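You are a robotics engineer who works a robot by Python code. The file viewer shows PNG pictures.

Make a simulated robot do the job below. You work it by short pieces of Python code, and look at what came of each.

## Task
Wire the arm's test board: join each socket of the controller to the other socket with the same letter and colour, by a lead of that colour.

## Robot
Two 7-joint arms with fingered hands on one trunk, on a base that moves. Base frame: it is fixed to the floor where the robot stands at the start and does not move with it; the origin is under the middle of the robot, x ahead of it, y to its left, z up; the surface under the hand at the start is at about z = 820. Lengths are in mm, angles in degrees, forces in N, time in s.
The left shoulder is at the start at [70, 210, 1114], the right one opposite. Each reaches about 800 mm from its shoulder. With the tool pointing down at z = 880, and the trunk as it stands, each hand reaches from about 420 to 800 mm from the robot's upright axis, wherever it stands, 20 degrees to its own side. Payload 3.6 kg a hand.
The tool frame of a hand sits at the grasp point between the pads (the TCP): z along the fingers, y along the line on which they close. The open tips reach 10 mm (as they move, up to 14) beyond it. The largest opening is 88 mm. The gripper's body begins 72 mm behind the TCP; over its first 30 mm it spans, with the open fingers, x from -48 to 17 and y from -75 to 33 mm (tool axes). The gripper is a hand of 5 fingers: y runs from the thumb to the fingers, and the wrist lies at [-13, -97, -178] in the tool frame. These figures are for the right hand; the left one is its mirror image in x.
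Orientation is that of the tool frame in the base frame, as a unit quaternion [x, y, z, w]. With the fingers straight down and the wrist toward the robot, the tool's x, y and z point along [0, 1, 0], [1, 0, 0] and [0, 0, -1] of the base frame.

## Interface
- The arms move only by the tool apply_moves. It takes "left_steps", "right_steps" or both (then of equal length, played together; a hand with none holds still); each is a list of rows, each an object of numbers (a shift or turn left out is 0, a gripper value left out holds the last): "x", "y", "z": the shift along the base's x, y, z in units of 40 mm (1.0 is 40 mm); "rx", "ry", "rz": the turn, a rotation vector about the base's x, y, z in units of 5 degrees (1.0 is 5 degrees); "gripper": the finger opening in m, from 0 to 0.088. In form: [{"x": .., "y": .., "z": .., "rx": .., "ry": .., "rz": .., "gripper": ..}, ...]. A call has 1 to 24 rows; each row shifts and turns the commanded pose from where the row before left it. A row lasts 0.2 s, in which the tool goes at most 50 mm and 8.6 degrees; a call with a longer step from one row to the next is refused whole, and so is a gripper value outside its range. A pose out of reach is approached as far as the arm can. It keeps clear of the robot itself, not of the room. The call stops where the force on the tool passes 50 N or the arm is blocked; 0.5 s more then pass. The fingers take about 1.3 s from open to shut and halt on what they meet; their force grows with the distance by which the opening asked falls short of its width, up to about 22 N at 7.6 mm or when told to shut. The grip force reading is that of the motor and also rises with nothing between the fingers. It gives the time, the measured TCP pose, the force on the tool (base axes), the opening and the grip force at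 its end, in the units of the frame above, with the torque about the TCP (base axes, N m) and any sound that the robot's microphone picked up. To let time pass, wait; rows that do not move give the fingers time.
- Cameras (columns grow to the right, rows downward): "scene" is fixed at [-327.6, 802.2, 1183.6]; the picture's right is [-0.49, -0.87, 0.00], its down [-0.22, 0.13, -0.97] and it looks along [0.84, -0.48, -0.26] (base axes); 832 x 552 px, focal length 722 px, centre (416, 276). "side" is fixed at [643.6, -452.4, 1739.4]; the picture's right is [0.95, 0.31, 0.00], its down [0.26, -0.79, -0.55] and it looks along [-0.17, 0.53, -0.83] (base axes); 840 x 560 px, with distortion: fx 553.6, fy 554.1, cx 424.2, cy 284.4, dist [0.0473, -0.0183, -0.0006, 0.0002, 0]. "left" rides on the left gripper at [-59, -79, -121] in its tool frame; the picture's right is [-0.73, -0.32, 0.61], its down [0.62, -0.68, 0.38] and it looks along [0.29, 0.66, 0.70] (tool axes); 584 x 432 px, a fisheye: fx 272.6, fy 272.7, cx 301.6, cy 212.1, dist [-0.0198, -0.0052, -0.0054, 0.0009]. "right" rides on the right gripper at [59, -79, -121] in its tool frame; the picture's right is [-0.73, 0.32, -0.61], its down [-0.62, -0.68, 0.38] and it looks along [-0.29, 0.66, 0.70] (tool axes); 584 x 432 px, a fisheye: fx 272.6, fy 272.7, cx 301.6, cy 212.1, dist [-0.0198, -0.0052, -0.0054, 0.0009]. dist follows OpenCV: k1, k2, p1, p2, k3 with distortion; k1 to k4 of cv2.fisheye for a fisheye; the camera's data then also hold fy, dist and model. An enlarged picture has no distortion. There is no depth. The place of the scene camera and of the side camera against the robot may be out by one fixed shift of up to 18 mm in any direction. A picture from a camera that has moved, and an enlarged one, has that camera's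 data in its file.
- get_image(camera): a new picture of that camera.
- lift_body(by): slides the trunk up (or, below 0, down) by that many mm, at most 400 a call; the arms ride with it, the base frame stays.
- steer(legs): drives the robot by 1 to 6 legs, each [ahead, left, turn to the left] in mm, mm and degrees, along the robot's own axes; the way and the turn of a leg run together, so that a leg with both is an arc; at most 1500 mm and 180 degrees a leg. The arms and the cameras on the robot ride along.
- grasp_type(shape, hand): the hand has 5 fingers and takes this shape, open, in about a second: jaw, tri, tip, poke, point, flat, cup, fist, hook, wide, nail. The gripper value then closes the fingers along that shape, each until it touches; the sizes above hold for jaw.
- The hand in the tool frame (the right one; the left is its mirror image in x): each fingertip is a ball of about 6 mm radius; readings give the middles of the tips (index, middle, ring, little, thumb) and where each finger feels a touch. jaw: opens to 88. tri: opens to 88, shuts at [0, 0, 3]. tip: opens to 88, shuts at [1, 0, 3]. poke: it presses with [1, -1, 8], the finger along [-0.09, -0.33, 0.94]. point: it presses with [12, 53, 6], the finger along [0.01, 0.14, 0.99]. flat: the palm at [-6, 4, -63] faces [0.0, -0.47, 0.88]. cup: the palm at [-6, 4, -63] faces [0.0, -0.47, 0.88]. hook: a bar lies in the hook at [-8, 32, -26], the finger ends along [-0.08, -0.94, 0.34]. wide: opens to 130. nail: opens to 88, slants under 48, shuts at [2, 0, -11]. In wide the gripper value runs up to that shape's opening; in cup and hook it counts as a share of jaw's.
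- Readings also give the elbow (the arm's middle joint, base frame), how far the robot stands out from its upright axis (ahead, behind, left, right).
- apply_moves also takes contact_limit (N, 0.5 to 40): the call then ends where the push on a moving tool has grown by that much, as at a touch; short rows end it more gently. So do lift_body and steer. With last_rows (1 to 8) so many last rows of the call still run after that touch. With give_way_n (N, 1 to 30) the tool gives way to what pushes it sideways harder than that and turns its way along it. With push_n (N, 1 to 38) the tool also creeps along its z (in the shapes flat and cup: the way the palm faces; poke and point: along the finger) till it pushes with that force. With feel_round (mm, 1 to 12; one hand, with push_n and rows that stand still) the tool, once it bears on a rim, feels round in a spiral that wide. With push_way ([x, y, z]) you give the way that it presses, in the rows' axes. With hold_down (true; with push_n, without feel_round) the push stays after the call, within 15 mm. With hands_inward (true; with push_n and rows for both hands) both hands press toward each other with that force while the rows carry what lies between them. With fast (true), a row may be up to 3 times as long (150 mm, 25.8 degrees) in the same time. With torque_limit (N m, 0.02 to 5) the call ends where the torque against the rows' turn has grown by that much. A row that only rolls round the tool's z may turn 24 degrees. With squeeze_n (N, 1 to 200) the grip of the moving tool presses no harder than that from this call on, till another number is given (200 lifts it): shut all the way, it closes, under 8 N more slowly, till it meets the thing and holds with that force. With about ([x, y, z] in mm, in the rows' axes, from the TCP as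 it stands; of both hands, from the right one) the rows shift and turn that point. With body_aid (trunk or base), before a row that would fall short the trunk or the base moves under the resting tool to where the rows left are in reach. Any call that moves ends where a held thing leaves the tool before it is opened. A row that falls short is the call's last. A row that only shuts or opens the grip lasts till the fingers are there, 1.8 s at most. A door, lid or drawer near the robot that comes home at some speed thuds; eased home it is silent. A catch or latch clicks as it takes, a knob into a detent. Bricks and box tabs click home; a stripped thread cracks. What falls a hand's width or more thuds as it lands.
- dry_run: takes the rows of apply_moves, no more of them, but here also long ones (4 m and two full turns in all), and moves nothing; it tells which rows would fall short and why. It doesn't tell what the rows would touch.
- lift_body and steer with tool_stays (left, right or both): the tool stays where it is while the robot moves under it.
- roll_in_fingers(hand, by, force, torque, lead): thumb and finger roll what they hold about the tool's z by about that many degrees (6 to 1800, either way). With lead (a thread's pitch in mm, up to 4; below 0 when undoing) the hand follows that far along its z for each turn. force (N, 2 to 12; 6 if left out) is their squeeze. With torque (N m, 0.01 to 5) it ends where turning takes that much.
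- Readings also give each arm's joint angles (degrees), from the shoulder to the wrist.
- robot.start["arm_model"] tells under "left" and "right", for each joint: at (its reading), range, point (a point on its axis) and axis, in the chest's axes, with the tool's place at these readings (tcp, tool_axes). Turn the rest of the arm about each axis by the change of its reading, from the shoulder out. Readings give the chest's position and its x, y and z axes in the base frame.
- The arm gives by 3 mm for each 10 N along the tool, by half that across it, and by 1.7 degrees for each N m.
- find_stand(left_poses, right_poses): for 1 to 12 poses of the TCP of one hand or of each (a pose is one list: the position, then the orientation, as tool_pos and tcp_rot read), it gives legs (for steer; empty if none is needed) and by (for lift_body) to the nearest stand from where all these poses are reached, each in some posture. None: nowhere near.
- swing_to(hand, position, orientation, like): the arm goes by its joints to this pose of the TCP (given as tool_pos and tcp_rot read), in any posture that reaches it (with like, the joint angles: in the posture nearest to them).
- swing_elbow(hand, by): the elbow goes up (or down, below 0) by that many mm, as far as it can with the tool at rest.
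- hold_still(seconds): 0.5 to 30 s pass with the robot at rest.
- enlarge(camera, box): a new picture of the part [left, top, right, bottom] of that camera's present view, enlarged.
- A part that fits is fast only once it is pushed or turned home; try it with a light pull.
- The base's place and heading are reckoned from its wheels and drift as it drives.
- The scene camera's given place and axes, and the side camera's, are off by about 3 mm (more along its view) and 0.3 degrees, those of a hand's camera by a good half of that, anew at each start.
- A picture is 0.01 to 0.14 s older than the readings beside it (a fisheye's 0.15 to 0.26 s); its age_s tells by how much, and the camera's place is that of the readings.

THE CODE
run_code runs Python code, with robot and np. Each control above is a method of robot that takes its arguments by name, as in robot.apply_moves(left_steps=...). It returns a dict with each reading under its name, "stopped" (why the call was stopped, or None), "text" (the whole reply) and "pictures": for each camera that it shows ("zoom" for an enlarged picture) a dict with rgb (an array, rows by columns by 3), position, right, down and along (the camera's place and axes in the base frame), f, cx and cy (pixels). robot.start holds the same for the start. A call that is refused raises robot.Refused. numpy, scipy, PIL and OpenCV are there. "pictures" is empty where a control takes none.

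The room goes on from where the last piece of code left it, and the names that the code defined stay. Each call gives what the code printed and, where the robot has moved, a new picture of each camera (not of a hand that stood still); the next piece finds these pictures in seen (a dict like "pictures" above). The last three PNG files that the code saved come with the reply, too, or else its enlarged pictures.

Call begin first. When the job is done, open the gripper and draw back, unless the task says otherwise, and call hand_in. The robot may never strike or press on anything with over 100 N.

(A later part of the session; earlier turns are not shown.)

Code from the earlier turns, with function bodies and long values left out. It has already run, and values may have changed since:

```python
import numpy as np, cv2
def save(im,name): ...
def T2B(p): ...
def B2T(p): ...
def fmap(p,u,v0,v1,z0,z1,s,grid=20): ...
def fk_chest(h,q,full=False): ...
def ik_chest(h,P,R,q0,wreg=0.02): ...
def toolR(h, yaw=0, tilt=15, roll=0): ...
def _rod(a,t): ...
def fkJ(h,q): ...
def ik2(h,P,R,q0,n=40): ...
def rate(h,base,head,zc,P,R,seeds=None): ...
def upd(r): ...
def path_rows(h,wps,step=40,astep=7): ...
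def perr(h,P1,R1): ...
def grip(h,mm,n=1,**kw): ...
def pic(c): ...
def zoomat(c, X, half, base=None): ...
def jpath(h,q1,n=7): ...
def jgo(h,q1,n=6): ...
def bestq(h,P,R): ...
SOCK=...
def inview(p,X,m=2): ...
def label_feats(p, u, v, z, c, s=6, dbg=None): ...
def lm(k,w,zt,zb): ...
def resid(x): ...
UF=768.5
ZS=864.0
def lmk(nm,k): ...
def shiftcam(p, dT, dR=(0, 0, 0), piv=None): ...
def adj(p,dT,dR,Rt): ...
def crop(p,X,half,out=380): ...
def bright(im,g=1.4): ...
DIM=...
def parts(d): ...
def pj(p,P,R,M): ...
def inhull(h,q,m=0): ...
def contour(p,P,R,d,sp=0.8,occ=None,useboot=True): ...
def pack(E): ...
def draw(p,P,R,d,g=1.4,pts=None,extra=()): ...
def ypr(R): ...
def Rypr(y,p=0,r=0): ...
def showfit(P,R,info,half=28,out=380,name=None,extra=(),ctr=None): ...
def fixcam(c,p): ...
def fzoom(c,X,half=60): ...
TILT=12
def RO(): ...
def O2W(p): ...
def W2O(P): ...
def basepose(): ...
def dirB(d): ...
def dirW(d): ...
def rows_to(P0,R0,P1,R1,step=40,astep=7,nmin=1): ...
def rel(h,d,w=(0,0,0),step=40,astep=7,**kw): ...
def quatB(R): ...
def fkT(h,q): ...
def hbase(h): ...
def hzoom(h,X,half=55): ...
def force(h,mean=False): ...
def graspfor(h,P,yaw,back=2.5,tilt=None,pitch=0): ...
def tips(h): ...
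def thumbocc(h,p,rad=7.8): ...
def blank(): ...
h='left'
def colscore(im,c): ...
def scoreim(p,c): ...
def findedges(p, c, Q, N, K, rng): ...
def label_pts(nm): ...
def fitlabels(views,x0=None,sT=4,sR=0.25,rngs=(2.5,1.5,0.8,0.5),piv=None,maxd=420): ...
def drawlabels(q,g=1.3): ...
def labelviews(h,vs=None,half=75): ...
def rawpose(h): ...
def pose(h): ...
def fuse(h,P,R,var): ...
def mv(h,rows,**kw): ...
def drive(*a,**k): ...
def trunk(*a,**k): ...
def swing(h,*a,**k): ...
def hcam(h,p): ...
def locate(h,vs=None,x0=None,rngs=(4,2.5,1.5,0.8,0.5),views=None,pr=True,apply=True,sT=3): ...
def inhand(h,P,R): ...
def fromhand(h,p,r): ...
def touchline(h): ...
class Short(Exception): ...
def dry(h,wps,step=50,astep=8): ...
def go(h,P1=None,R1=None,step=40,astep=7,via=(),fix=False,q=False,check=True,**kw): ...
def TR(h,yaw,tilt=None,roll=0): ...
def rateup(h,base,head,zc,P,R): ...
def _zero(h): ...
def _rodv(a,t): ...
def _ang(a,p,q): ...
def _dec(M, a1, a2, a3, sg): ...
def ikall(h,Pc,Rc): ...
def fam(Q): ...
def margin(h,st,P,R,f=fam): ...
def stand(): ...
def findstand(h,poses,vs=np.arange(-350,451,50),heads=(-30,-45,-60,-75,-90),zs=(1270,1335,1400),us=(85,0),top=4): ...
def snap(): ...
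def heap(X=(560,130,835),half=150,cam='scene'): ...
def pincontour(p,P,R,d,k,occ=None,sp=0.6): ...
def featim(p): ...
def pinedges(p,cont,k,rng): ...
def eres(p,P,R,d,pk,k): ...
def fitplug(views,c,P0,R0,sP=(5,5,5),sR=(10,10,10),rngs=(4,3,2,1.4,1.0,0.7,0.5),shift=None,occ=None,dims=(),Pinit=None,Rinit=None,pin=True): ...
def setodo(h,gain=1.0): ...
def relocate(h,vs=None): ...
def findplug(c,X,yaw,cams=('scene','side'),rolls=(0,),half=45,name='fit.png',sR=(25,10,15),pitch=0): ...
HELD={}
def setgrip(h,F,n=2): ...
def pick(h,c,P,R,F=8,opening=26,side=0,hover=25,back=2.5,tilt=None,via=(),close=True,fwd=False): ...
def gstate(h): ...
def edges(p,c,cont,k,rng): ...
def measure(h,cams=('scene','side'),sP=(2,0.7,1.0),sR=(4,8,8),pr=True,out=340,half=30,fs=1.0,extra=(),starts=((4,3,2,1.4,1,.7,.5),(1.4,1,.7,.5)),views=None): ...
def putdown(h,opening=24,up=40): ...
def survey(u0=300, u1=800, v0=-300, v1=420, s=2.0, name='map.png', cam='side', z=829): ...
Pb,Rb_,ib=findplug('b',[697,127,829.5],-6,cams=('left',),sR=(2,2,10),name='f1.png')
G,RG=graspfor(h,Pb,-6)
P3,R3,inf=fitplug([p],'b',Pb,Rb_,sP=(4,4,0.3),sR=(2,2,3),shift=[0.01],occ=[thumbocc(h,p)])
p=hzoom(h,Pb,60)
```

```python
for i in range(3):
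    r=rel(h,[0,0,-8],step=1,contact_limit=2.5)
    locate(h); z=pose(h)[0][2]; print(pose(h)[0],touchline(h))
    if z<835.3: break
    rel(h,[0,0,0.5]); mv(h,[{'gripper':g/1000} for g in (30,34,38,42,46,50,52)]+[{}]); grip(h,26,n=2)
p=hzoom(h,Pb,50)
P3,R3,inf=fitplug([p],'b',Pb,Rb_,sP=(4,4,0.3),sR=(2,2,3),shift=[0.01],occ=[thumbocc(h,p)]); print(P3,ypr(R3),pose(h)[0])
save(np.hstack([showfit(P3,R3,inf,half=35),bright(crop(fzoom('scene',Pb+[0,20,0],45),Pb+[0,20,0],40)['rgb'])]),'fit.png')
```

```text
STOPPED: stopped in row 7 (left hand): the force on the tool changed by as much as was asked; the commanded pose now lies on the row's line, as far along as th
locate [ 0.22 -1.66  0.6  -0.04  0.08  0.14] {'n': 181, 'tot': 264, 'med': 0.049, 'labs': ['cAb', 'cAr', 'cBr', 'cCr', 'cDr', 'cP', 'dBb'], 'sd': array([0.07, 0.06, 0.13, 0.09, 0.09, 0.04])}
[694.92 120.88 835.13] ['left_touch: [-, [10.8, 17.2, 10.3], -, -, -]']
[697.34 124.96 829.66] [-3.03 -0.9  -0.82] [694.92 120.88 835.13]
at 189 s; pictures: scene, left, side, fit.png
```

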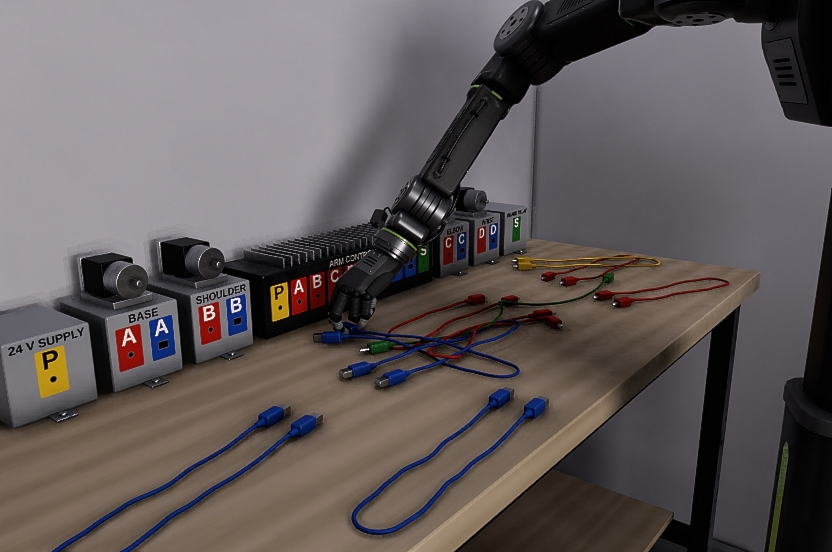

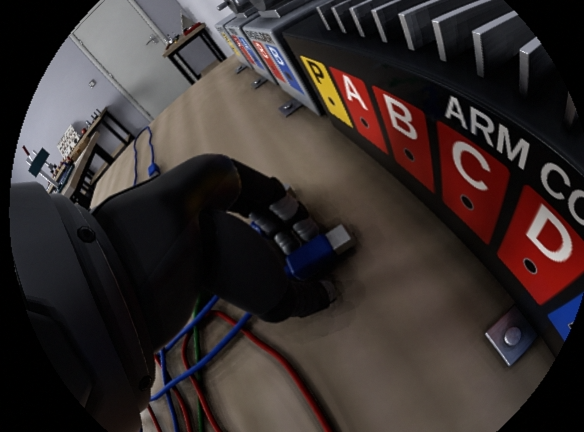

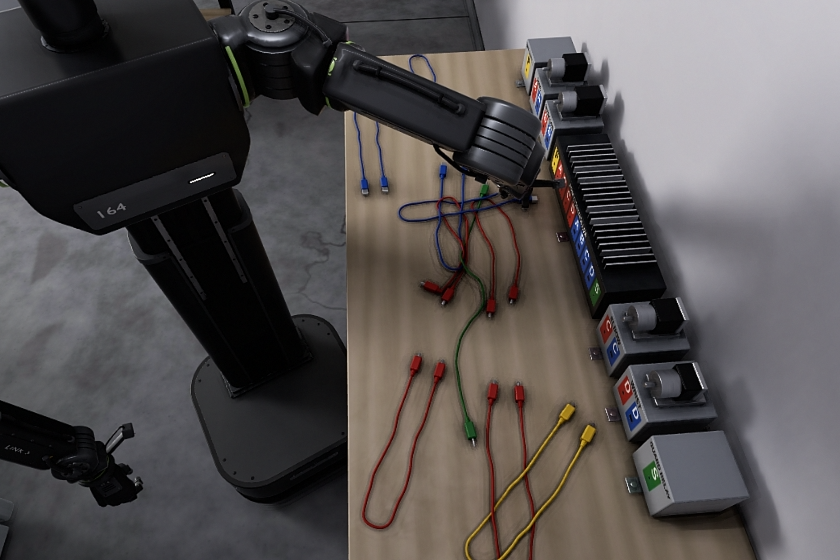

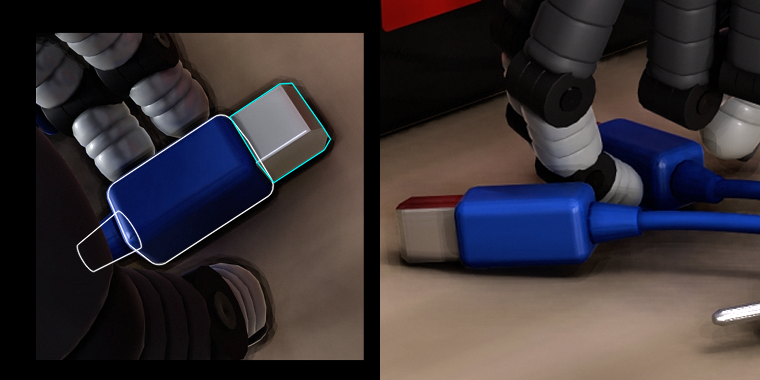

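```python
ZP=830.6
setodo(h)
p=hzoom(h,Pb,50)
P3,R3,inf=fitplug([p],'b',[P3[0],P3[1],ZP],R3,sP=(4,4,0.1),sR=(2,2,3),shift=[0.01],occ=[thumbocc(h,p)]); print(P3,ypr(R3),pose(h)[0])
G,RG=graspfor(h,P3,ypr(R3)[0]); G[2]=pose(h)[0][2]+0.6; G[1]-=1.5
go(h,G,RG,check=False)
setgrip(h,10); gstate(h)
Rn=toolR(h,0,TILT); HELD[h]=dict(c='b',ih=(Rn.T@np.array([2.5,0,-5.2]),Rn.T@Rypr(0)))
rel(h,[0,0,12],step=4)
go(h,[690,90,872],TR(h,0),step=10,check=False)
go(h,[690,-36,872],TR(h,0),step=15); gstate(h)
locate(h)
P,Rr,inf=measure(h,cams=('scene',),out=450); save(inf['im'],'held.png')
save(fmap(fzoom('scene',[UF,300,850],60),UF,235,345,810,905,6,10),'face.png')
```

```text
[697.28 124.45 830.62] [-2.72 -1.76 -1.56] [694.92 120.88 835.13]
go left [694.7 123.1 835.8] err [ 0.1  0.  -0.1] [0. 0. 0.] q [ 82  37 147  90 -11   1 -48] F [-1.2  0.5  0.1]
t 191.3 w 12.5 F 10.3 [[-6.7, 11.3, 3.2], [6.9, 9.4, 3.2], [0.7, -13.6, 2.4]] ['[[-7.6, 6.9, 2.9], [5.5, 5.9, 2.5], -, -, [0.6, -9.1, 1.5]]']
go left [689.9  90.  872.3] err [ 0.1  0.  -0.3] [-0.   0.1  0. ] q [ 91  32 143  96 -11   5 -47] F [-0.2  0.4  0.3]
go left [689.6 -36.5 871.9] err [0.4 0.5 0.1] [-0.   0.1  0. ] q [ 93  18 146  91  -6  20 -41] F [-0.2 -0.5 -0.2]
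t 196.0 w 12.5 F 10.0 [[-6.7, 11.3, 3.2], [6.9, 9.4, 3.2], [0.7, -13.6, 2.4]] ['[[-7.5, 6.5, 3.2], [7.0, 5.4, 3.1], -, -, [0.4, -8.6, 1.8]]']
locate [-0.02  0.98  0.02  0.11 -0.16 -0.03] {'n': 233, 'tot': 331, 'med': 0.045, 'labs': ['cAb', 'cBb', 'cBr', 'cCb', 'cCr', 'cDb', 'cDr', 'cS'], 'sd': array([0.05, 0.08, 0.15, 0.09, 0.07, 0.03])}
held [693.8 -36.4 866.4] [ 5.7 -0.7 -2.2] | in hand [ 4.2 -0.9 -5.5] [ 5.7 -0.9 -2.3] [(0, 84, 37, 123), (1, 80, 42, 140)] sd [0.1 0.3 0.4 1.  0.3 0.3] [-1.  -0.2]
at 196 s; pictures: scene, left, side, held.png, face.png
```

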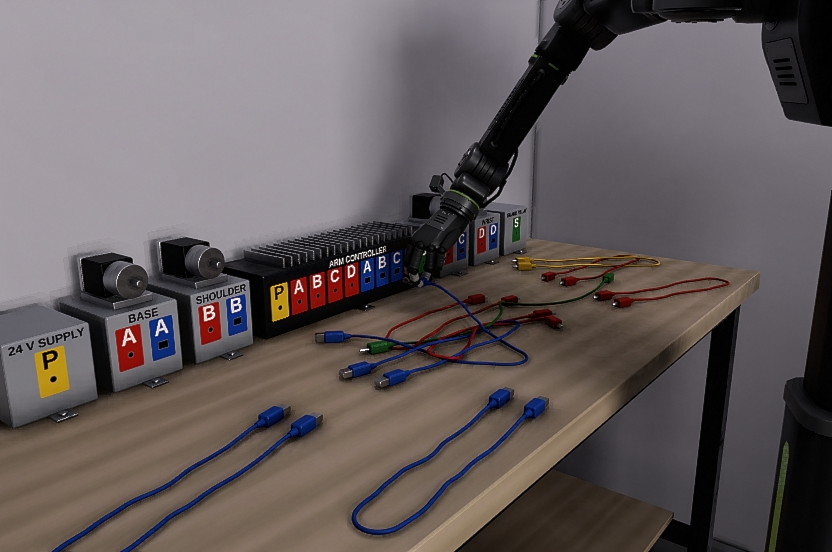

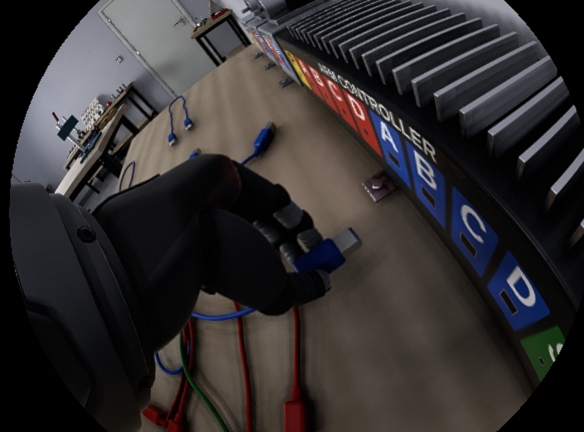

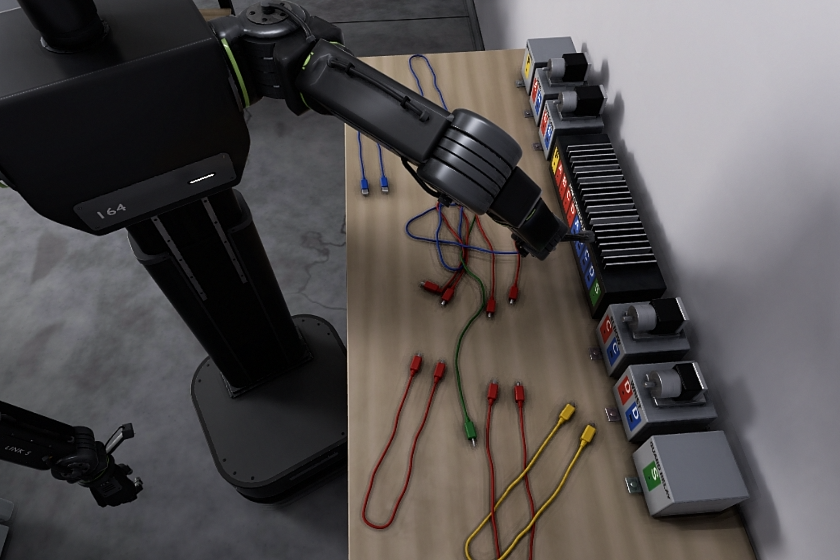

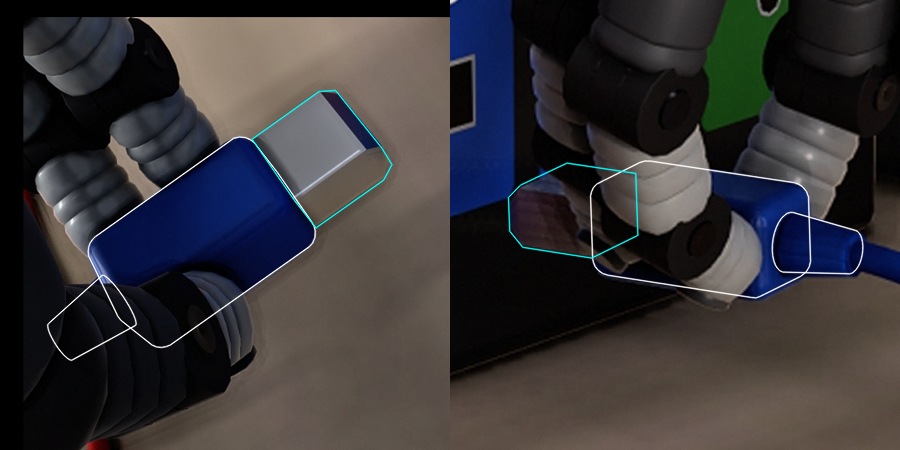

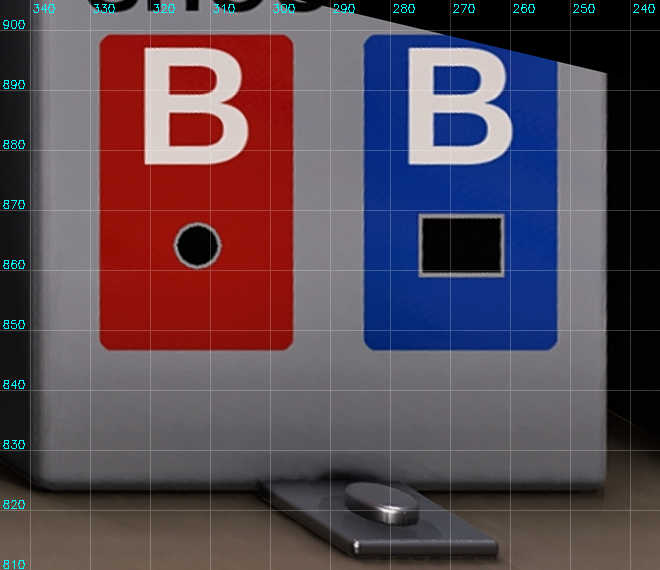

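```python
lib18=r'''
def toolfor(h,P,R):
    p,r=HELD[h]['ih']; Rt=R@r.T; return P-Rt@p,Rt
def plugat(h,nm,gap,dv=0,dz=0):
    d=DIM[HELD[h]['c']]; R=np.eye(3)
    if HELD[h]['c']!='b':
        R=Rypr(0,0,ypr(TR(h,0)@HELD[h]['ih'][1])[2])
    return np.array([UF-gap-d['Lp']-d['L']/2,SOCK[nm][0]+dv,ZS+dz]),R
def tipof(h,P=None,R=None):
    if P is None: P,R=fromhand(h,*HELD[h]['ih'])
    d=DIM[HELD[h]['c']]; return P+R[:,0]*(d['L']/2+d['Lp'])
def align(h,nm,gap,step=10,dv=0,dz=0,**kw):
    return go(h,*toolfor(h,*plugat(h,nm,gap,dv,dz)),step=step,astep=4,q=True,**kw)
def report(h,nm,P,R):
    t=tipof(h,P,R); print('   tip - socket',(t-[UF,SOCK[nm][0],ZS]).round(2),'ypr',ypr(R).round(1))
def holemarks(nm):
    v=SOCK[nm][0]; return [(np.array([UF,v,ZS]),(255,0,255))]
'''
open('/workdir/lib18.py','w').write(lib18); exec(lib18)
nm='cBb'
align(h,nm,35); locate(h)
P,Rr,i1=measure(h,cams=('scene',),out=400,extra=holemarks(nm)); report(h,nm,P,Rr)
align(h,nm,3,step=6,contact_limit=3)
P,Rr,i2=measure(h,cams=('scene',),out=400,extra=holemarks(nm)); report(h,nm,P,Rr)
save(np.vstack([i1['im'],i2['im']]),'held.png')
```

```text
locate [ 0.19 -2.01 -0.08 -0.17  0.26  0.37] {'n': 223, 'tot': 315, 'med': 0.046, 'labs': ['cAb', 'cBb', 'cBr', 'cCb', 'cCr', 'cDb', 'cDr', 'cS'], 'sd': array([0.05, 0.06, 0.16, 0.1 , 0.07, 0.03])}
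held [707.1 -38.6 863.9] [-0.   0.1 -1.6] | in hand [ 4.2 -0.7 -5.8] [ 5.4 -0.5 -3.7] [(0, 77, 35, 123), (1, 73, 27, 134)] sd [0.1 0.3 0.4 1.  0.2 0.3] [-0.4 -0.3]
   tip - socket [-34.68  -1.91  -0.09] ypr [-0.   0.1 -1.6]
held [738.8 -36.1 863.6] [-0.1  0.4 -0.6] | in hand [ 4.2 -0.3 -6.3] [ 5.4 -0.1 -4.3] [(0, 94, 57, 123), (1, 61, 36, 134)] sd [0.1 0.3 0.5 1.2 0.3 0.3] [ 0.9 -0.6]
   tip - socket [-2.96  0.51 -0.18] ypr [-0.1  0.4 -0.6]
at 199 s; pictures: scene, left, side, held.png
```

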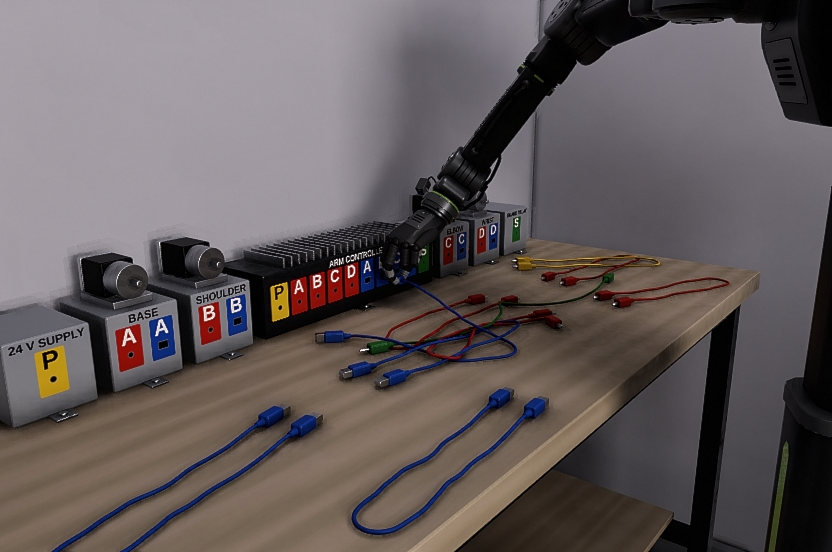

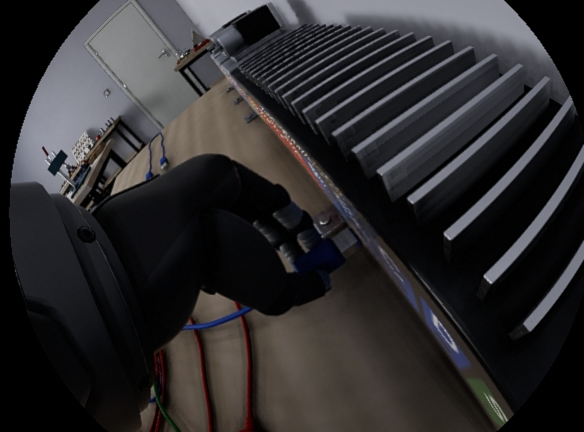

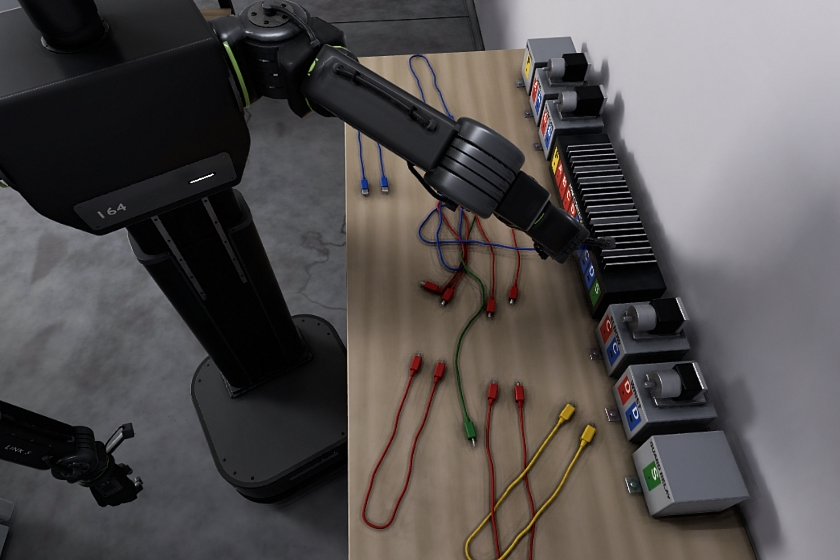

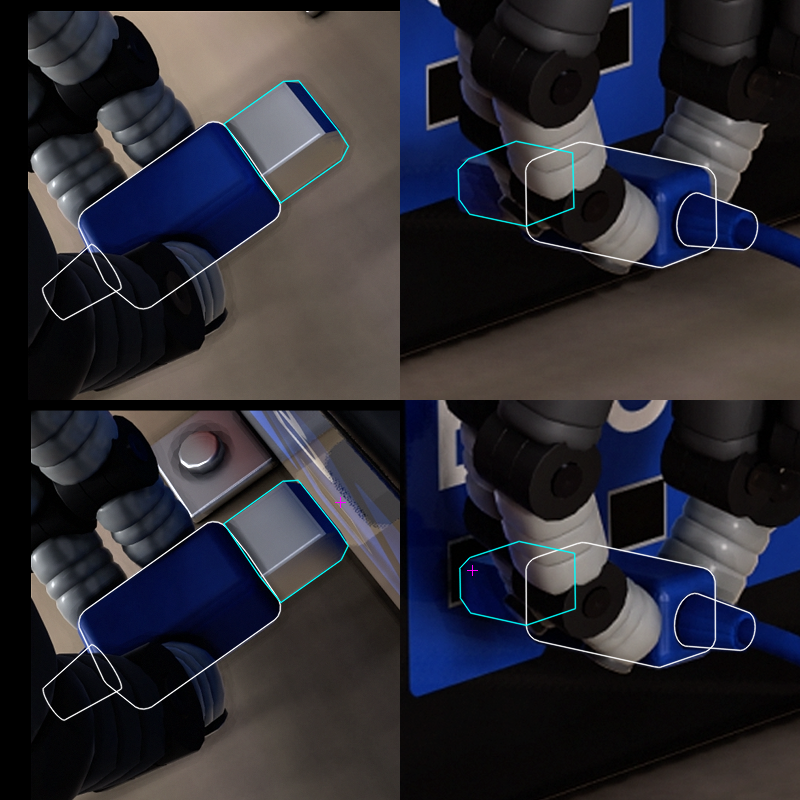

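```python
P0=pose(h)[0]
r=rel(h,[16,0,0],step=0.8,contact_limit=4)
print(r['text'][:330]); print('moved',pose(h)[0]-P0,force(h)); gstate(h)
P,Rr,i2=measure(h,cams=('scene',),out=500,extra=holemarks(nm),fs=2); report(h,nm,P,Rr)
save(i2['im'],'held.png')
```

```text
STOPPED: stopped in row 14 (left hand): the force on the tool changed by as much as was asked; the commanded pose now lies on the row's line, as far along as t
time: 202.0
left_tool_pos: [699.5, 251.7, 867.2]
left_tcp_rot: [-0.141, 0.984, 0.048, 0.103]
left_ft_force: [-2.3, -0.2, 0.4]
left_ft_torque: [0.01, -0.02, 0.02]
left_gripper_width: 12.6
left_finger_force: 10.1
left_shape: tri
left_fingertips: [[-6.7, 11.3, 3.2], [7.9, 9.3, 3.5], [21.6, -3.7, -54.1], [30.2, -5.1, -58.9], [0.7, -
moved [7.3  0.92 1.67] [-2.2  0.7  0.4]
t 202.0 w 12.6 F 10.1 [[-6.7, 11.3, 3.2], [7.9, 9.3, 3.5], [0.7, -13.6, 2.4]] ['[[-7.7, 6.7, 3.2], [7.0, 5.3, 2.7], -, -, [0.3, -8.5, 1.4]]']
held [745.  -35.3 865.3] [-1.5  2.1 -1.6] | in hand [ 3.  -0.5 -6.3] [ 4.4  1.3 -5.3] [(0, 66, 28, 88), (1, 32, 6, 96)] sd [0.3 0.3 0.5 1.5 0.4 0.4] [-0.3 -1.5]
   tip - socket [3.15 0.68 2.26] ypr [-1.5  2.1 -1.6]
at 202 s; pictures: scene, left, side, held.png
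```

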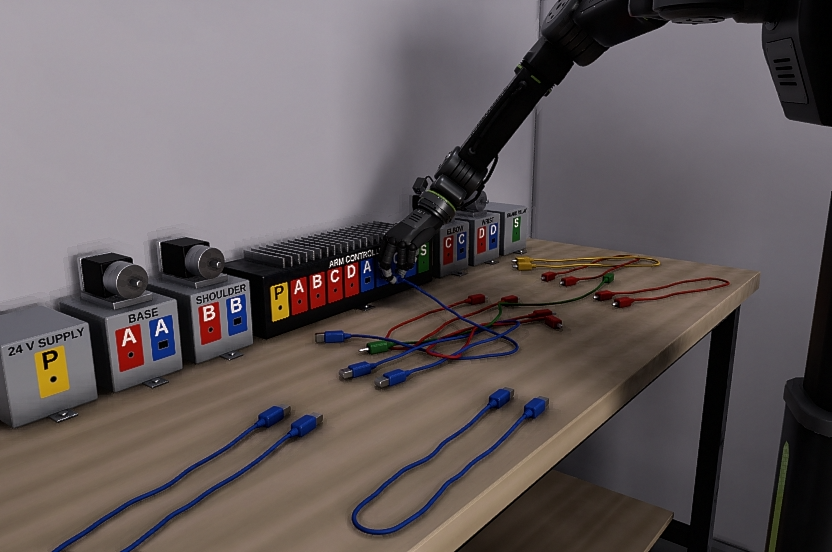

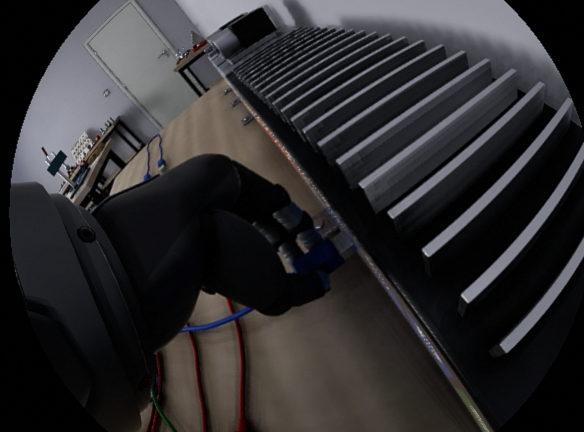

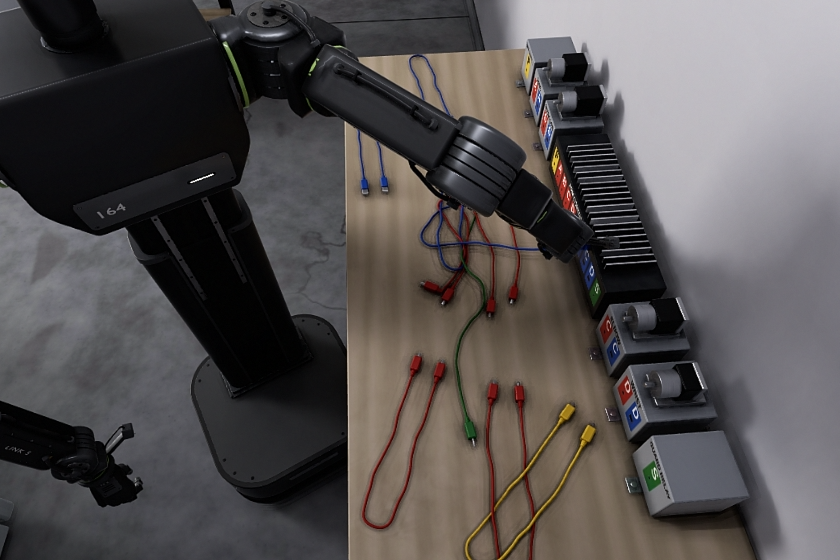

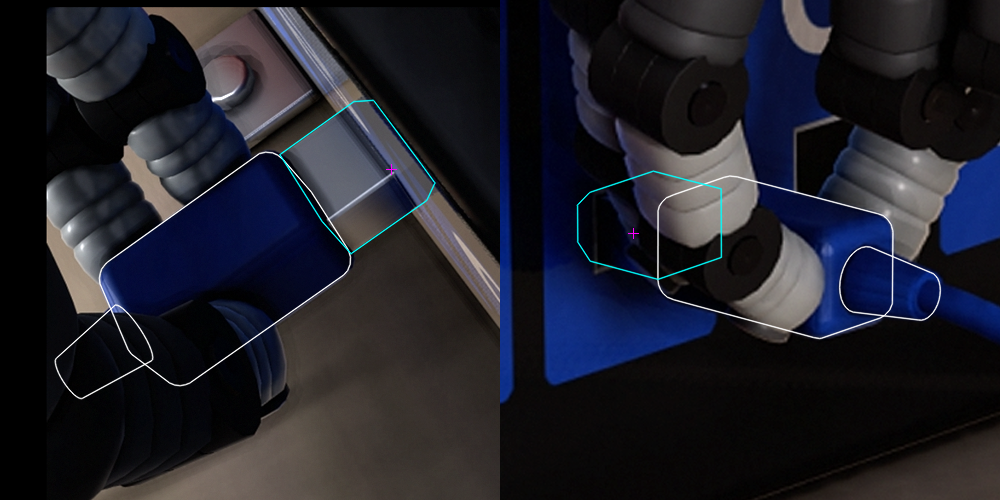

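```python
def press(h,F,n=6,**kw):
    P0=pose(h)[0]
    r=mv(h,[{}]*n,push_n=F,push_way=[float(a) for a in dirB([1,0,0])],**kw)
    print('press',F,'moved',(pose(h)[0]-P0).round(1),'F',force(h).round(1)); return r
r=press(h,8)
print(r['text'][:500]); gstate(h)
P,Rr,i2=measure(h,cams=('scene',),out=500,extra=holemarks(nm),fs=2); report(h,nm,P,Rr)
save(i2['im'],'held.png')
```

```text
press 8 moved [ 1.9 -0.5 -0.2] F [-3.7 -0.3  0.7]
time: 203.4
left_tool_pos: [701.4, 252.0, 867.0]
left_tcp_rot: [-0.143, 0.983, 0.048, 0.101]
left_ft_force: [-3.3, -1.7, 0.7]
left_mean force: [-3.92, -1.29, 0.88]
left_ft_torque: [-0.02, -0.01, -0.02]
left_gripper_width: 12.6
left_finger_force: 9.9
left_shape: tri
left_fingertips: [[-6.7, 11.3, 3.2], [7.9, 9.3, 3.5], [21.6, -3.7, -54.1], [30.2, -5.1, -58.9], [0.7, -13.6, 2.4]]
left_touch: [[-7.5, 7.2, 3.1], [7.8, 5.7, 2.3], -, -, [0.6, -8.9, 1.6]]
left_joint angles: [88.0, 22.0, 144.9, 77.2, -8
t 203.4 w 12.6 F 9.9 [[-6.7, 11.3, 3.2], [7.9, 9.3, 3.5], [0.7, -13.6, 2.4]] ['[[-7.5, 7.2, 3.1], [7.8, 5.7, 2.3], -, -, [0.6, -8.9, 1.6]]']
held [746.4 -35.8 865.1] [-1.5  1.7 -1.8] | in hand [ 2.6 -0.6 -6.3] [ 4.2  1.1 -5.6] [(0, 61, 22, 81), (1, 32, 6, 93)] sd [0.3 0.3 0.5 1.5 0.4 0.4] [-0.1 -1. ]
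   tip - socket [4.62 0.22 1.92] ypr [-1.5  1.7 -1.8]
at 203 s; pictures: scene, side, held.png
```

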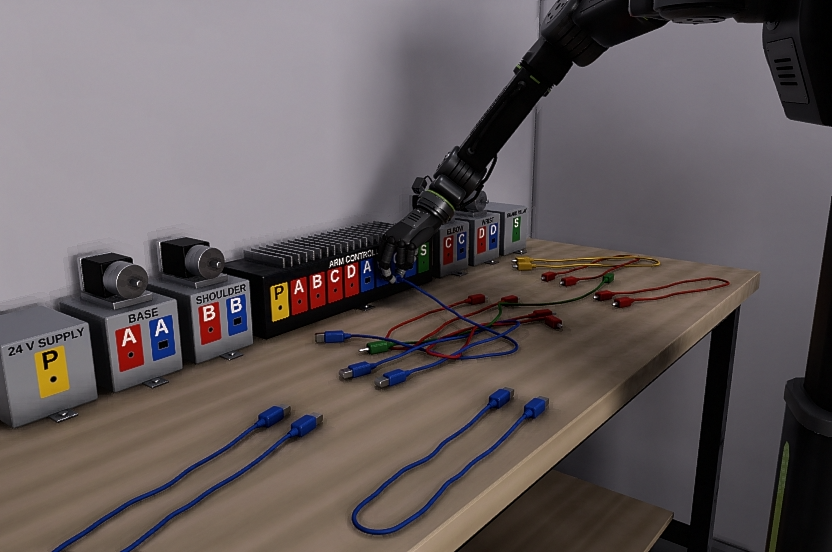

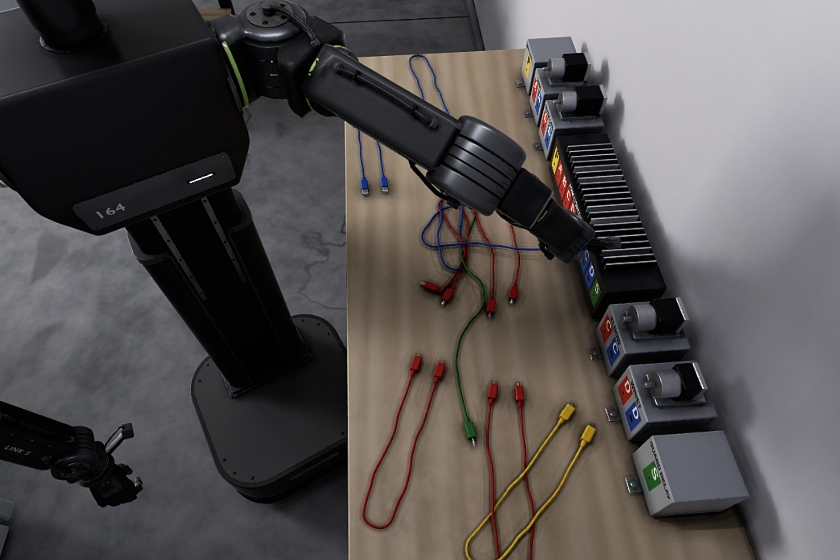

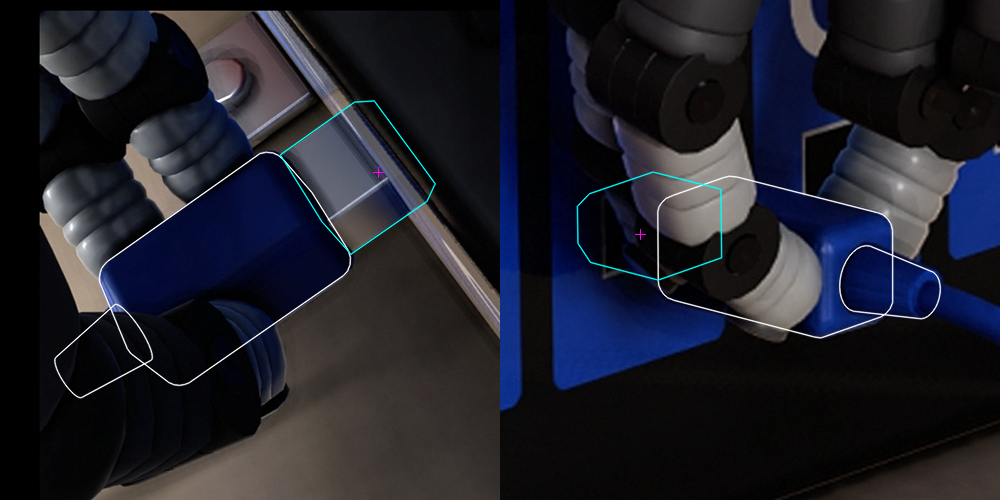

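```python
r=press(h,12,n=16)
print(r['text'][:300]); gstate(h)
P,Rr,i2=measure(h,cams=('scene',),out=500,extra=holemarks(nm),fs=2); report(h,nm,P,Rr)
save(i2['im'],'held.png')
```

```text
press 12 moved [ 7.9  1.2 -0.2] F [-7.1 -0.3  0.7]
time: 206.8
left_tool_pos: [708.2, 256.1, 866.8]
left_tcp_rot: [-0.141, 0.984, 0.049, 0.1]
left_ft_force: [-6.4, -3.0, 0.7]
left_mean force: [-7.19, -2.37, 0.51]
left_ft_torque: [-0.03, -0.03, 0.0]
left_gripper_width: 11.8
left_finger_force: 9.8
left_shape: tri
left_fingertips: [[-7.1, 9.6, 2.6], [6
t 206.8 w 11.8 F 9.8 [[-7.1, 9.6, 2.6], [6.6, 7.8, 2.6], [-1.0, -12.1, 2.4]] ['[[-7.2, 6.8, 3.5], [7.5, 4.7, 3.7], -, -, [-1.1, -8.6, 1.6]]']
held [751.1 -34.6 865.2] [-2.   0.4  0.1] | in hand [-0.5 -0.9 -6. ] [ 3.8 -0.1 -3.8] [(0, 27, 3, 51), (1, 37, 2, 81)] sd [0.3 0.4 0.7 1.3 0.4 0.7] [-2.7 -0.7]
   tip - socket [9.28 1.19 1.37] ypr [-2.   0.4  0.1]
at 207 s; pictures: scene, left, side, held.png
```

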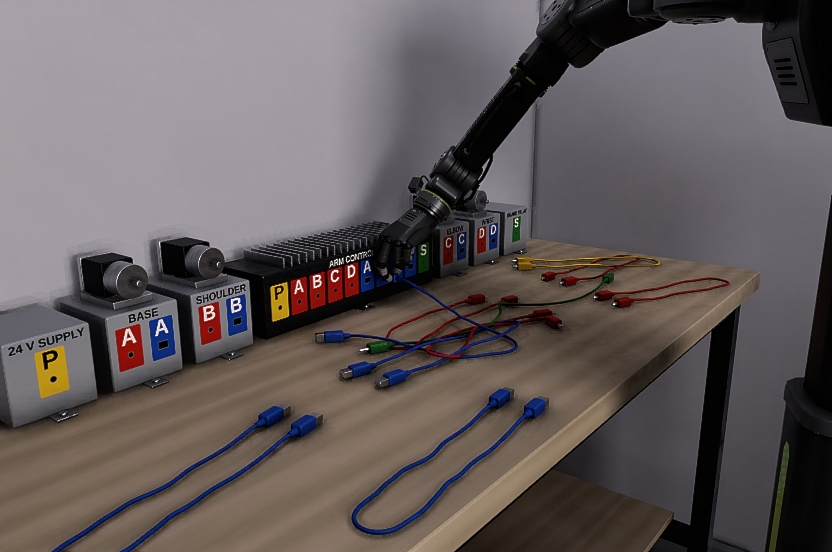

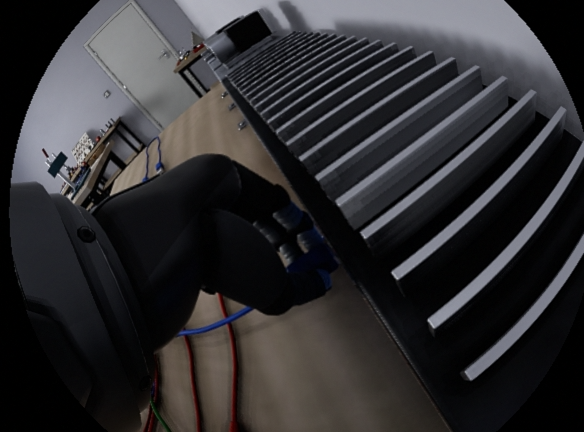

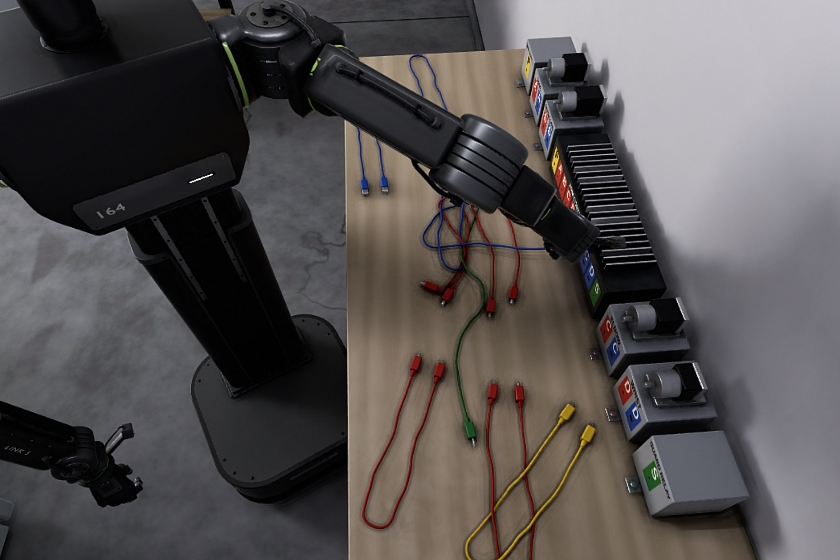

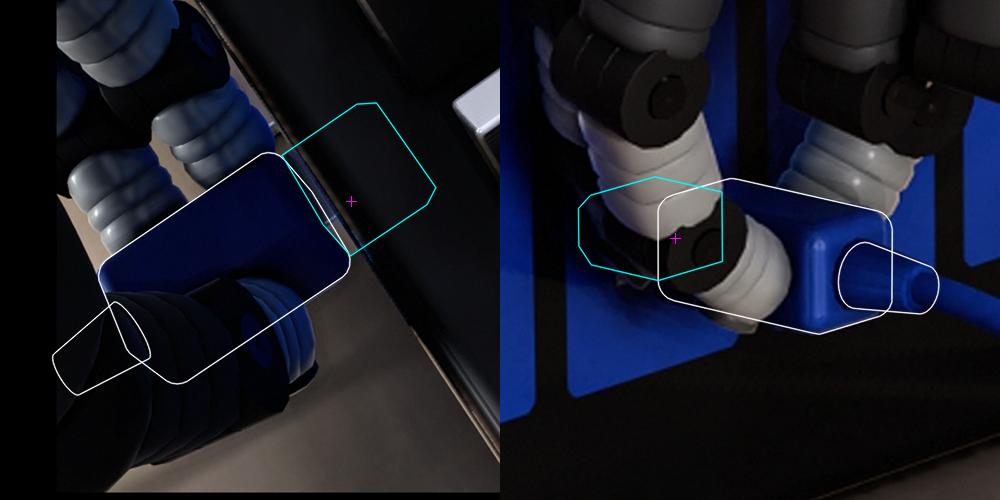

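```python
lib19=r'''
def press(h,F,n=6,**kw):
    P0=pose(h)[0]
    r=mv(h,[{}]*n,push_n=F,push_way=[float(a) for a in dirB([1,0,0])],**kw)
    print('press',F,'moved',(pose(h)[0]-P0).round(1),'F',force(h).round(1),'mean',force(h,True).round(1) if h+'_mean force' in r else ''); return r
def depth(nm,cams=('scene',),g0=(0,3,6,9),out=400,half=26):
    c=SOCK[nm][1]; d=DIM[c]; X=np.array([UF-d['L']/2,SOCK[nm][0],ZS]); vs=[fzoom(cam,X-[6,0,0],45) for cam in cams]; best=None
    for g in g0:
        o=fitplug(vs,c,X,np.eye(3),sP=(10,0.3,0.3),sR=(1.5 if c=='b' else 8,1.5,1.5),shift=[0.15]*len(vs),rngs=(2,1.4,1,.7,.5),Pinit=X-[g,0,0],pin=False)
        if best is None or o[2]['score']>best[2]['score']: best=o
    P,R,inf=best; print(nm,'gap',round(X[0]-P[0],2),'off',(P-X)[1:].round(1),ypr(R).round(1),inf['n'])
    return X[0]-P[0],showfit(P,R,inf,half=half,out=out,ctr=X-[6,0,0])
'''
open('/workdir/lib19.py','w').write(lib19); exec(lib19)
g,im=depth(nm,out=600); save(im,'held.png')
```

```text
cBb gap 5.11 off [-0.1  0.2] [-0.3  0.5 -0.7] [(0, 39, 0, 80)]
at 207 s; pictures: held.png
```

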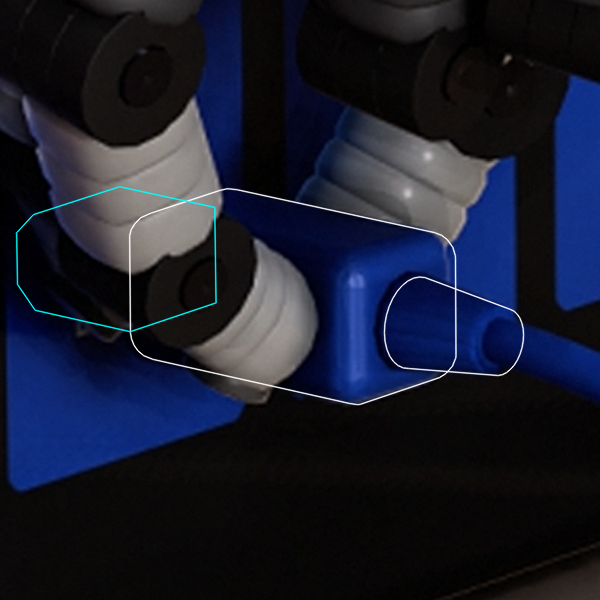

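```python
grip(h,22,n=2)
g,im0=depth(nm,out=400)
rel(h,[-6.5,-1,-0.8],step=3)
setgrip(h,20); gstate(h); print(force(h))
P0=pose(h)[0]
for i in range(4):
    r=rel(h,[3,0,0],step=0.75,contact_limit=12)
    print('moved',(pose(h)[0]-P0).round(1),force(h).round(1)); g,im=depth(nm,g0=(max(g-2,0),g,0))
    if g<0.6 or r['stopped'] or force(h)[0]<-16: break
gstate(h)
save(np.hstack([im0,im]),'held.png')
```

```text
cBb gap 4.45 off [ 0.  -0.1] [-0.3  1.2 -1.5] [(0, 38, 0, 79)]
t 212.2 w 10.9 F 20.2 [[-7.2, 12.2, 2.8], [9.4, 10.7, 2.9], [-0.4, -10.0, 2.1]] ['[[-7.2, 9.0, 3.0], [9.8, 7.5, 3.0], -, -, [1.4, -5.8, 2.5]]']
[ 1.57 -1.95 -0.4 ]
moved [ 3.   0.1 -0.5] [-2.3 -0.   1.1]
cBb gap 5.14 off [ 0.  -0.1] [-0.6  1.6 -0.1] [(0, 27, 0, 81)]
moved [ 5.3  0.3 -0.8] [-10.5   0.5  -0.6]
cBb gap 2.84 off [ 0.1 -0.2] [-0.4  1.9 -1.3] [(0, 33, 0, 79)]
moved [ 4.   2.9 -0.4] [-14.5   2.3  -0.7]
cBb gap 2.45 off [ 0.  -0.1] [-0.2  1.4 -1.5] [(0, 30, 0, 79)]
  >> heard: snap
moved [ 9.7 -1.3 -0.8] [-11.3  -1.8   0.2]
cBb gap 0.25 off [-0.1  0.2] [ 0.2 -0.1 -1.1] [(0, 28, 0, 80)]
t 217.2 w 9.8 F 20.2 [[-7.8, 11.1, 3.0], [12.0, 9.5, 2.8], [1.2, -12.2, 2.1]] ['[[-6.8, 8.4, 3.9], [11.2, 6.2, 2.2], -, -, [1.9, -7.9, 2.1]]']
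at 217 s; pictures: scene, side, held.png
```

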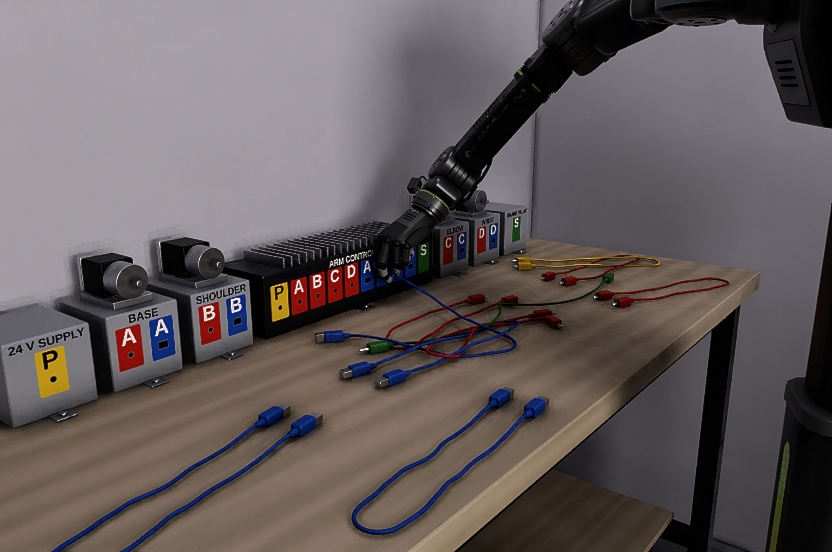

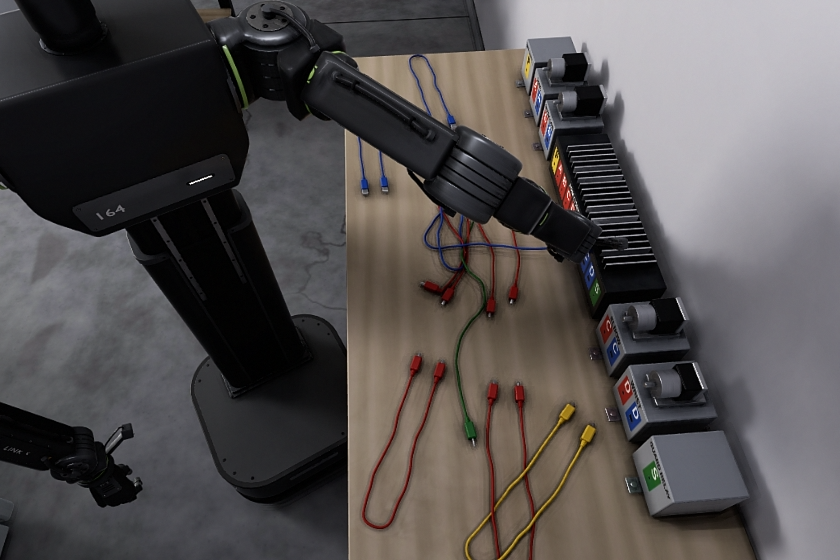

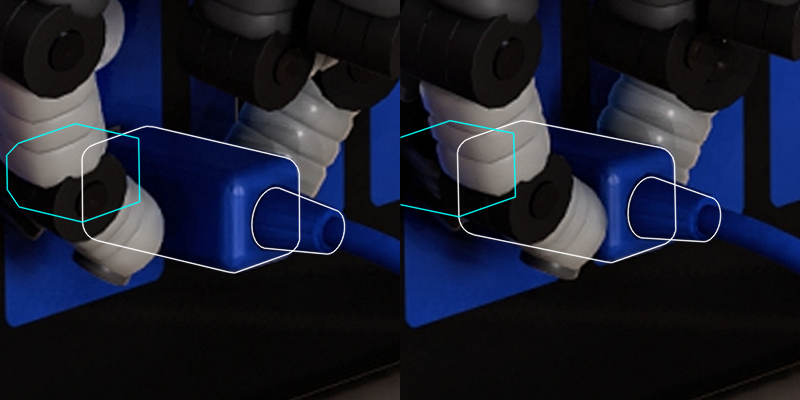

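```python
lib20=r'''
def release(h,nm,pull=True,up=45,opening=22):
    setgrip(h,12,n=1)
    if pull:
        for i in range(8):
            f=force(h)[0]
            if f>2.5: break
            rel(h,[-min(2.5,max(0.8,(3.5-f)*0.28)),0,0],step=0.8)
        mv(h,[{}]*3); print('pull',force(h,True).round(1))
        rel(h,[0.8,0,0])
    grip(h,opening,n=2); HELD.pop(h,None)
    rel(h,[-2,0,2],step=2); rel(h,[-10,0,22],step=6,contact_limit=5); rel(h,[-45,0,up-24],step=15)
'''
open('/workdir/lib20.py','w').write(lib20); exec(lib20)
release(h,nm)
go(h,[680,150,900],TR(h,10))
g,im=depth(nm,cams=('scene','side'),g0=(0,2)); save(im,'held.png')
locate(h)
P,Rr,inf=findplug('b',[690,168,831],22,cams=('scene','left'),rolls=(90,),sR=(8,5,10))
```

```text
pull [ 5.2 -1.2  1.2]
go left [680.  150.1 900.5] err [-0.  -0.1 -0.5] [ 0. -0. -0.] q [ 98  41 137  98  -2   8 -58] F [-0.8 -0.1 -0.4]
cBb gap 0.88 off [ 0.2 -0.1] [-0.7  2.2 -1. ] [(0, 16, 0, 78), (1, 48, 0, 90)]
locate [ 0.91  0.24 -1.06 -0.02  0.08 -0.05] {'n': 211, 'tot': 336, 'med': 0.046, 'labs': ['cAb', 'cAr', 'cBr', 'cCr', 'cDr', 'cP', 'dBb', 'dBr'], 'sd': array([0.05, 0.12, 0.17, 0.1 , 0.05, 0.03])}
plug [688.6 164.6 830.1] [49.  -0.2 88.8] [(0, 125, 42, 158), (1, 82, 34, 146)] [-0.  -0.2 -0.  -0. ]
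at 231 s; pictures: scene, left, side, held.png, fit.png
```

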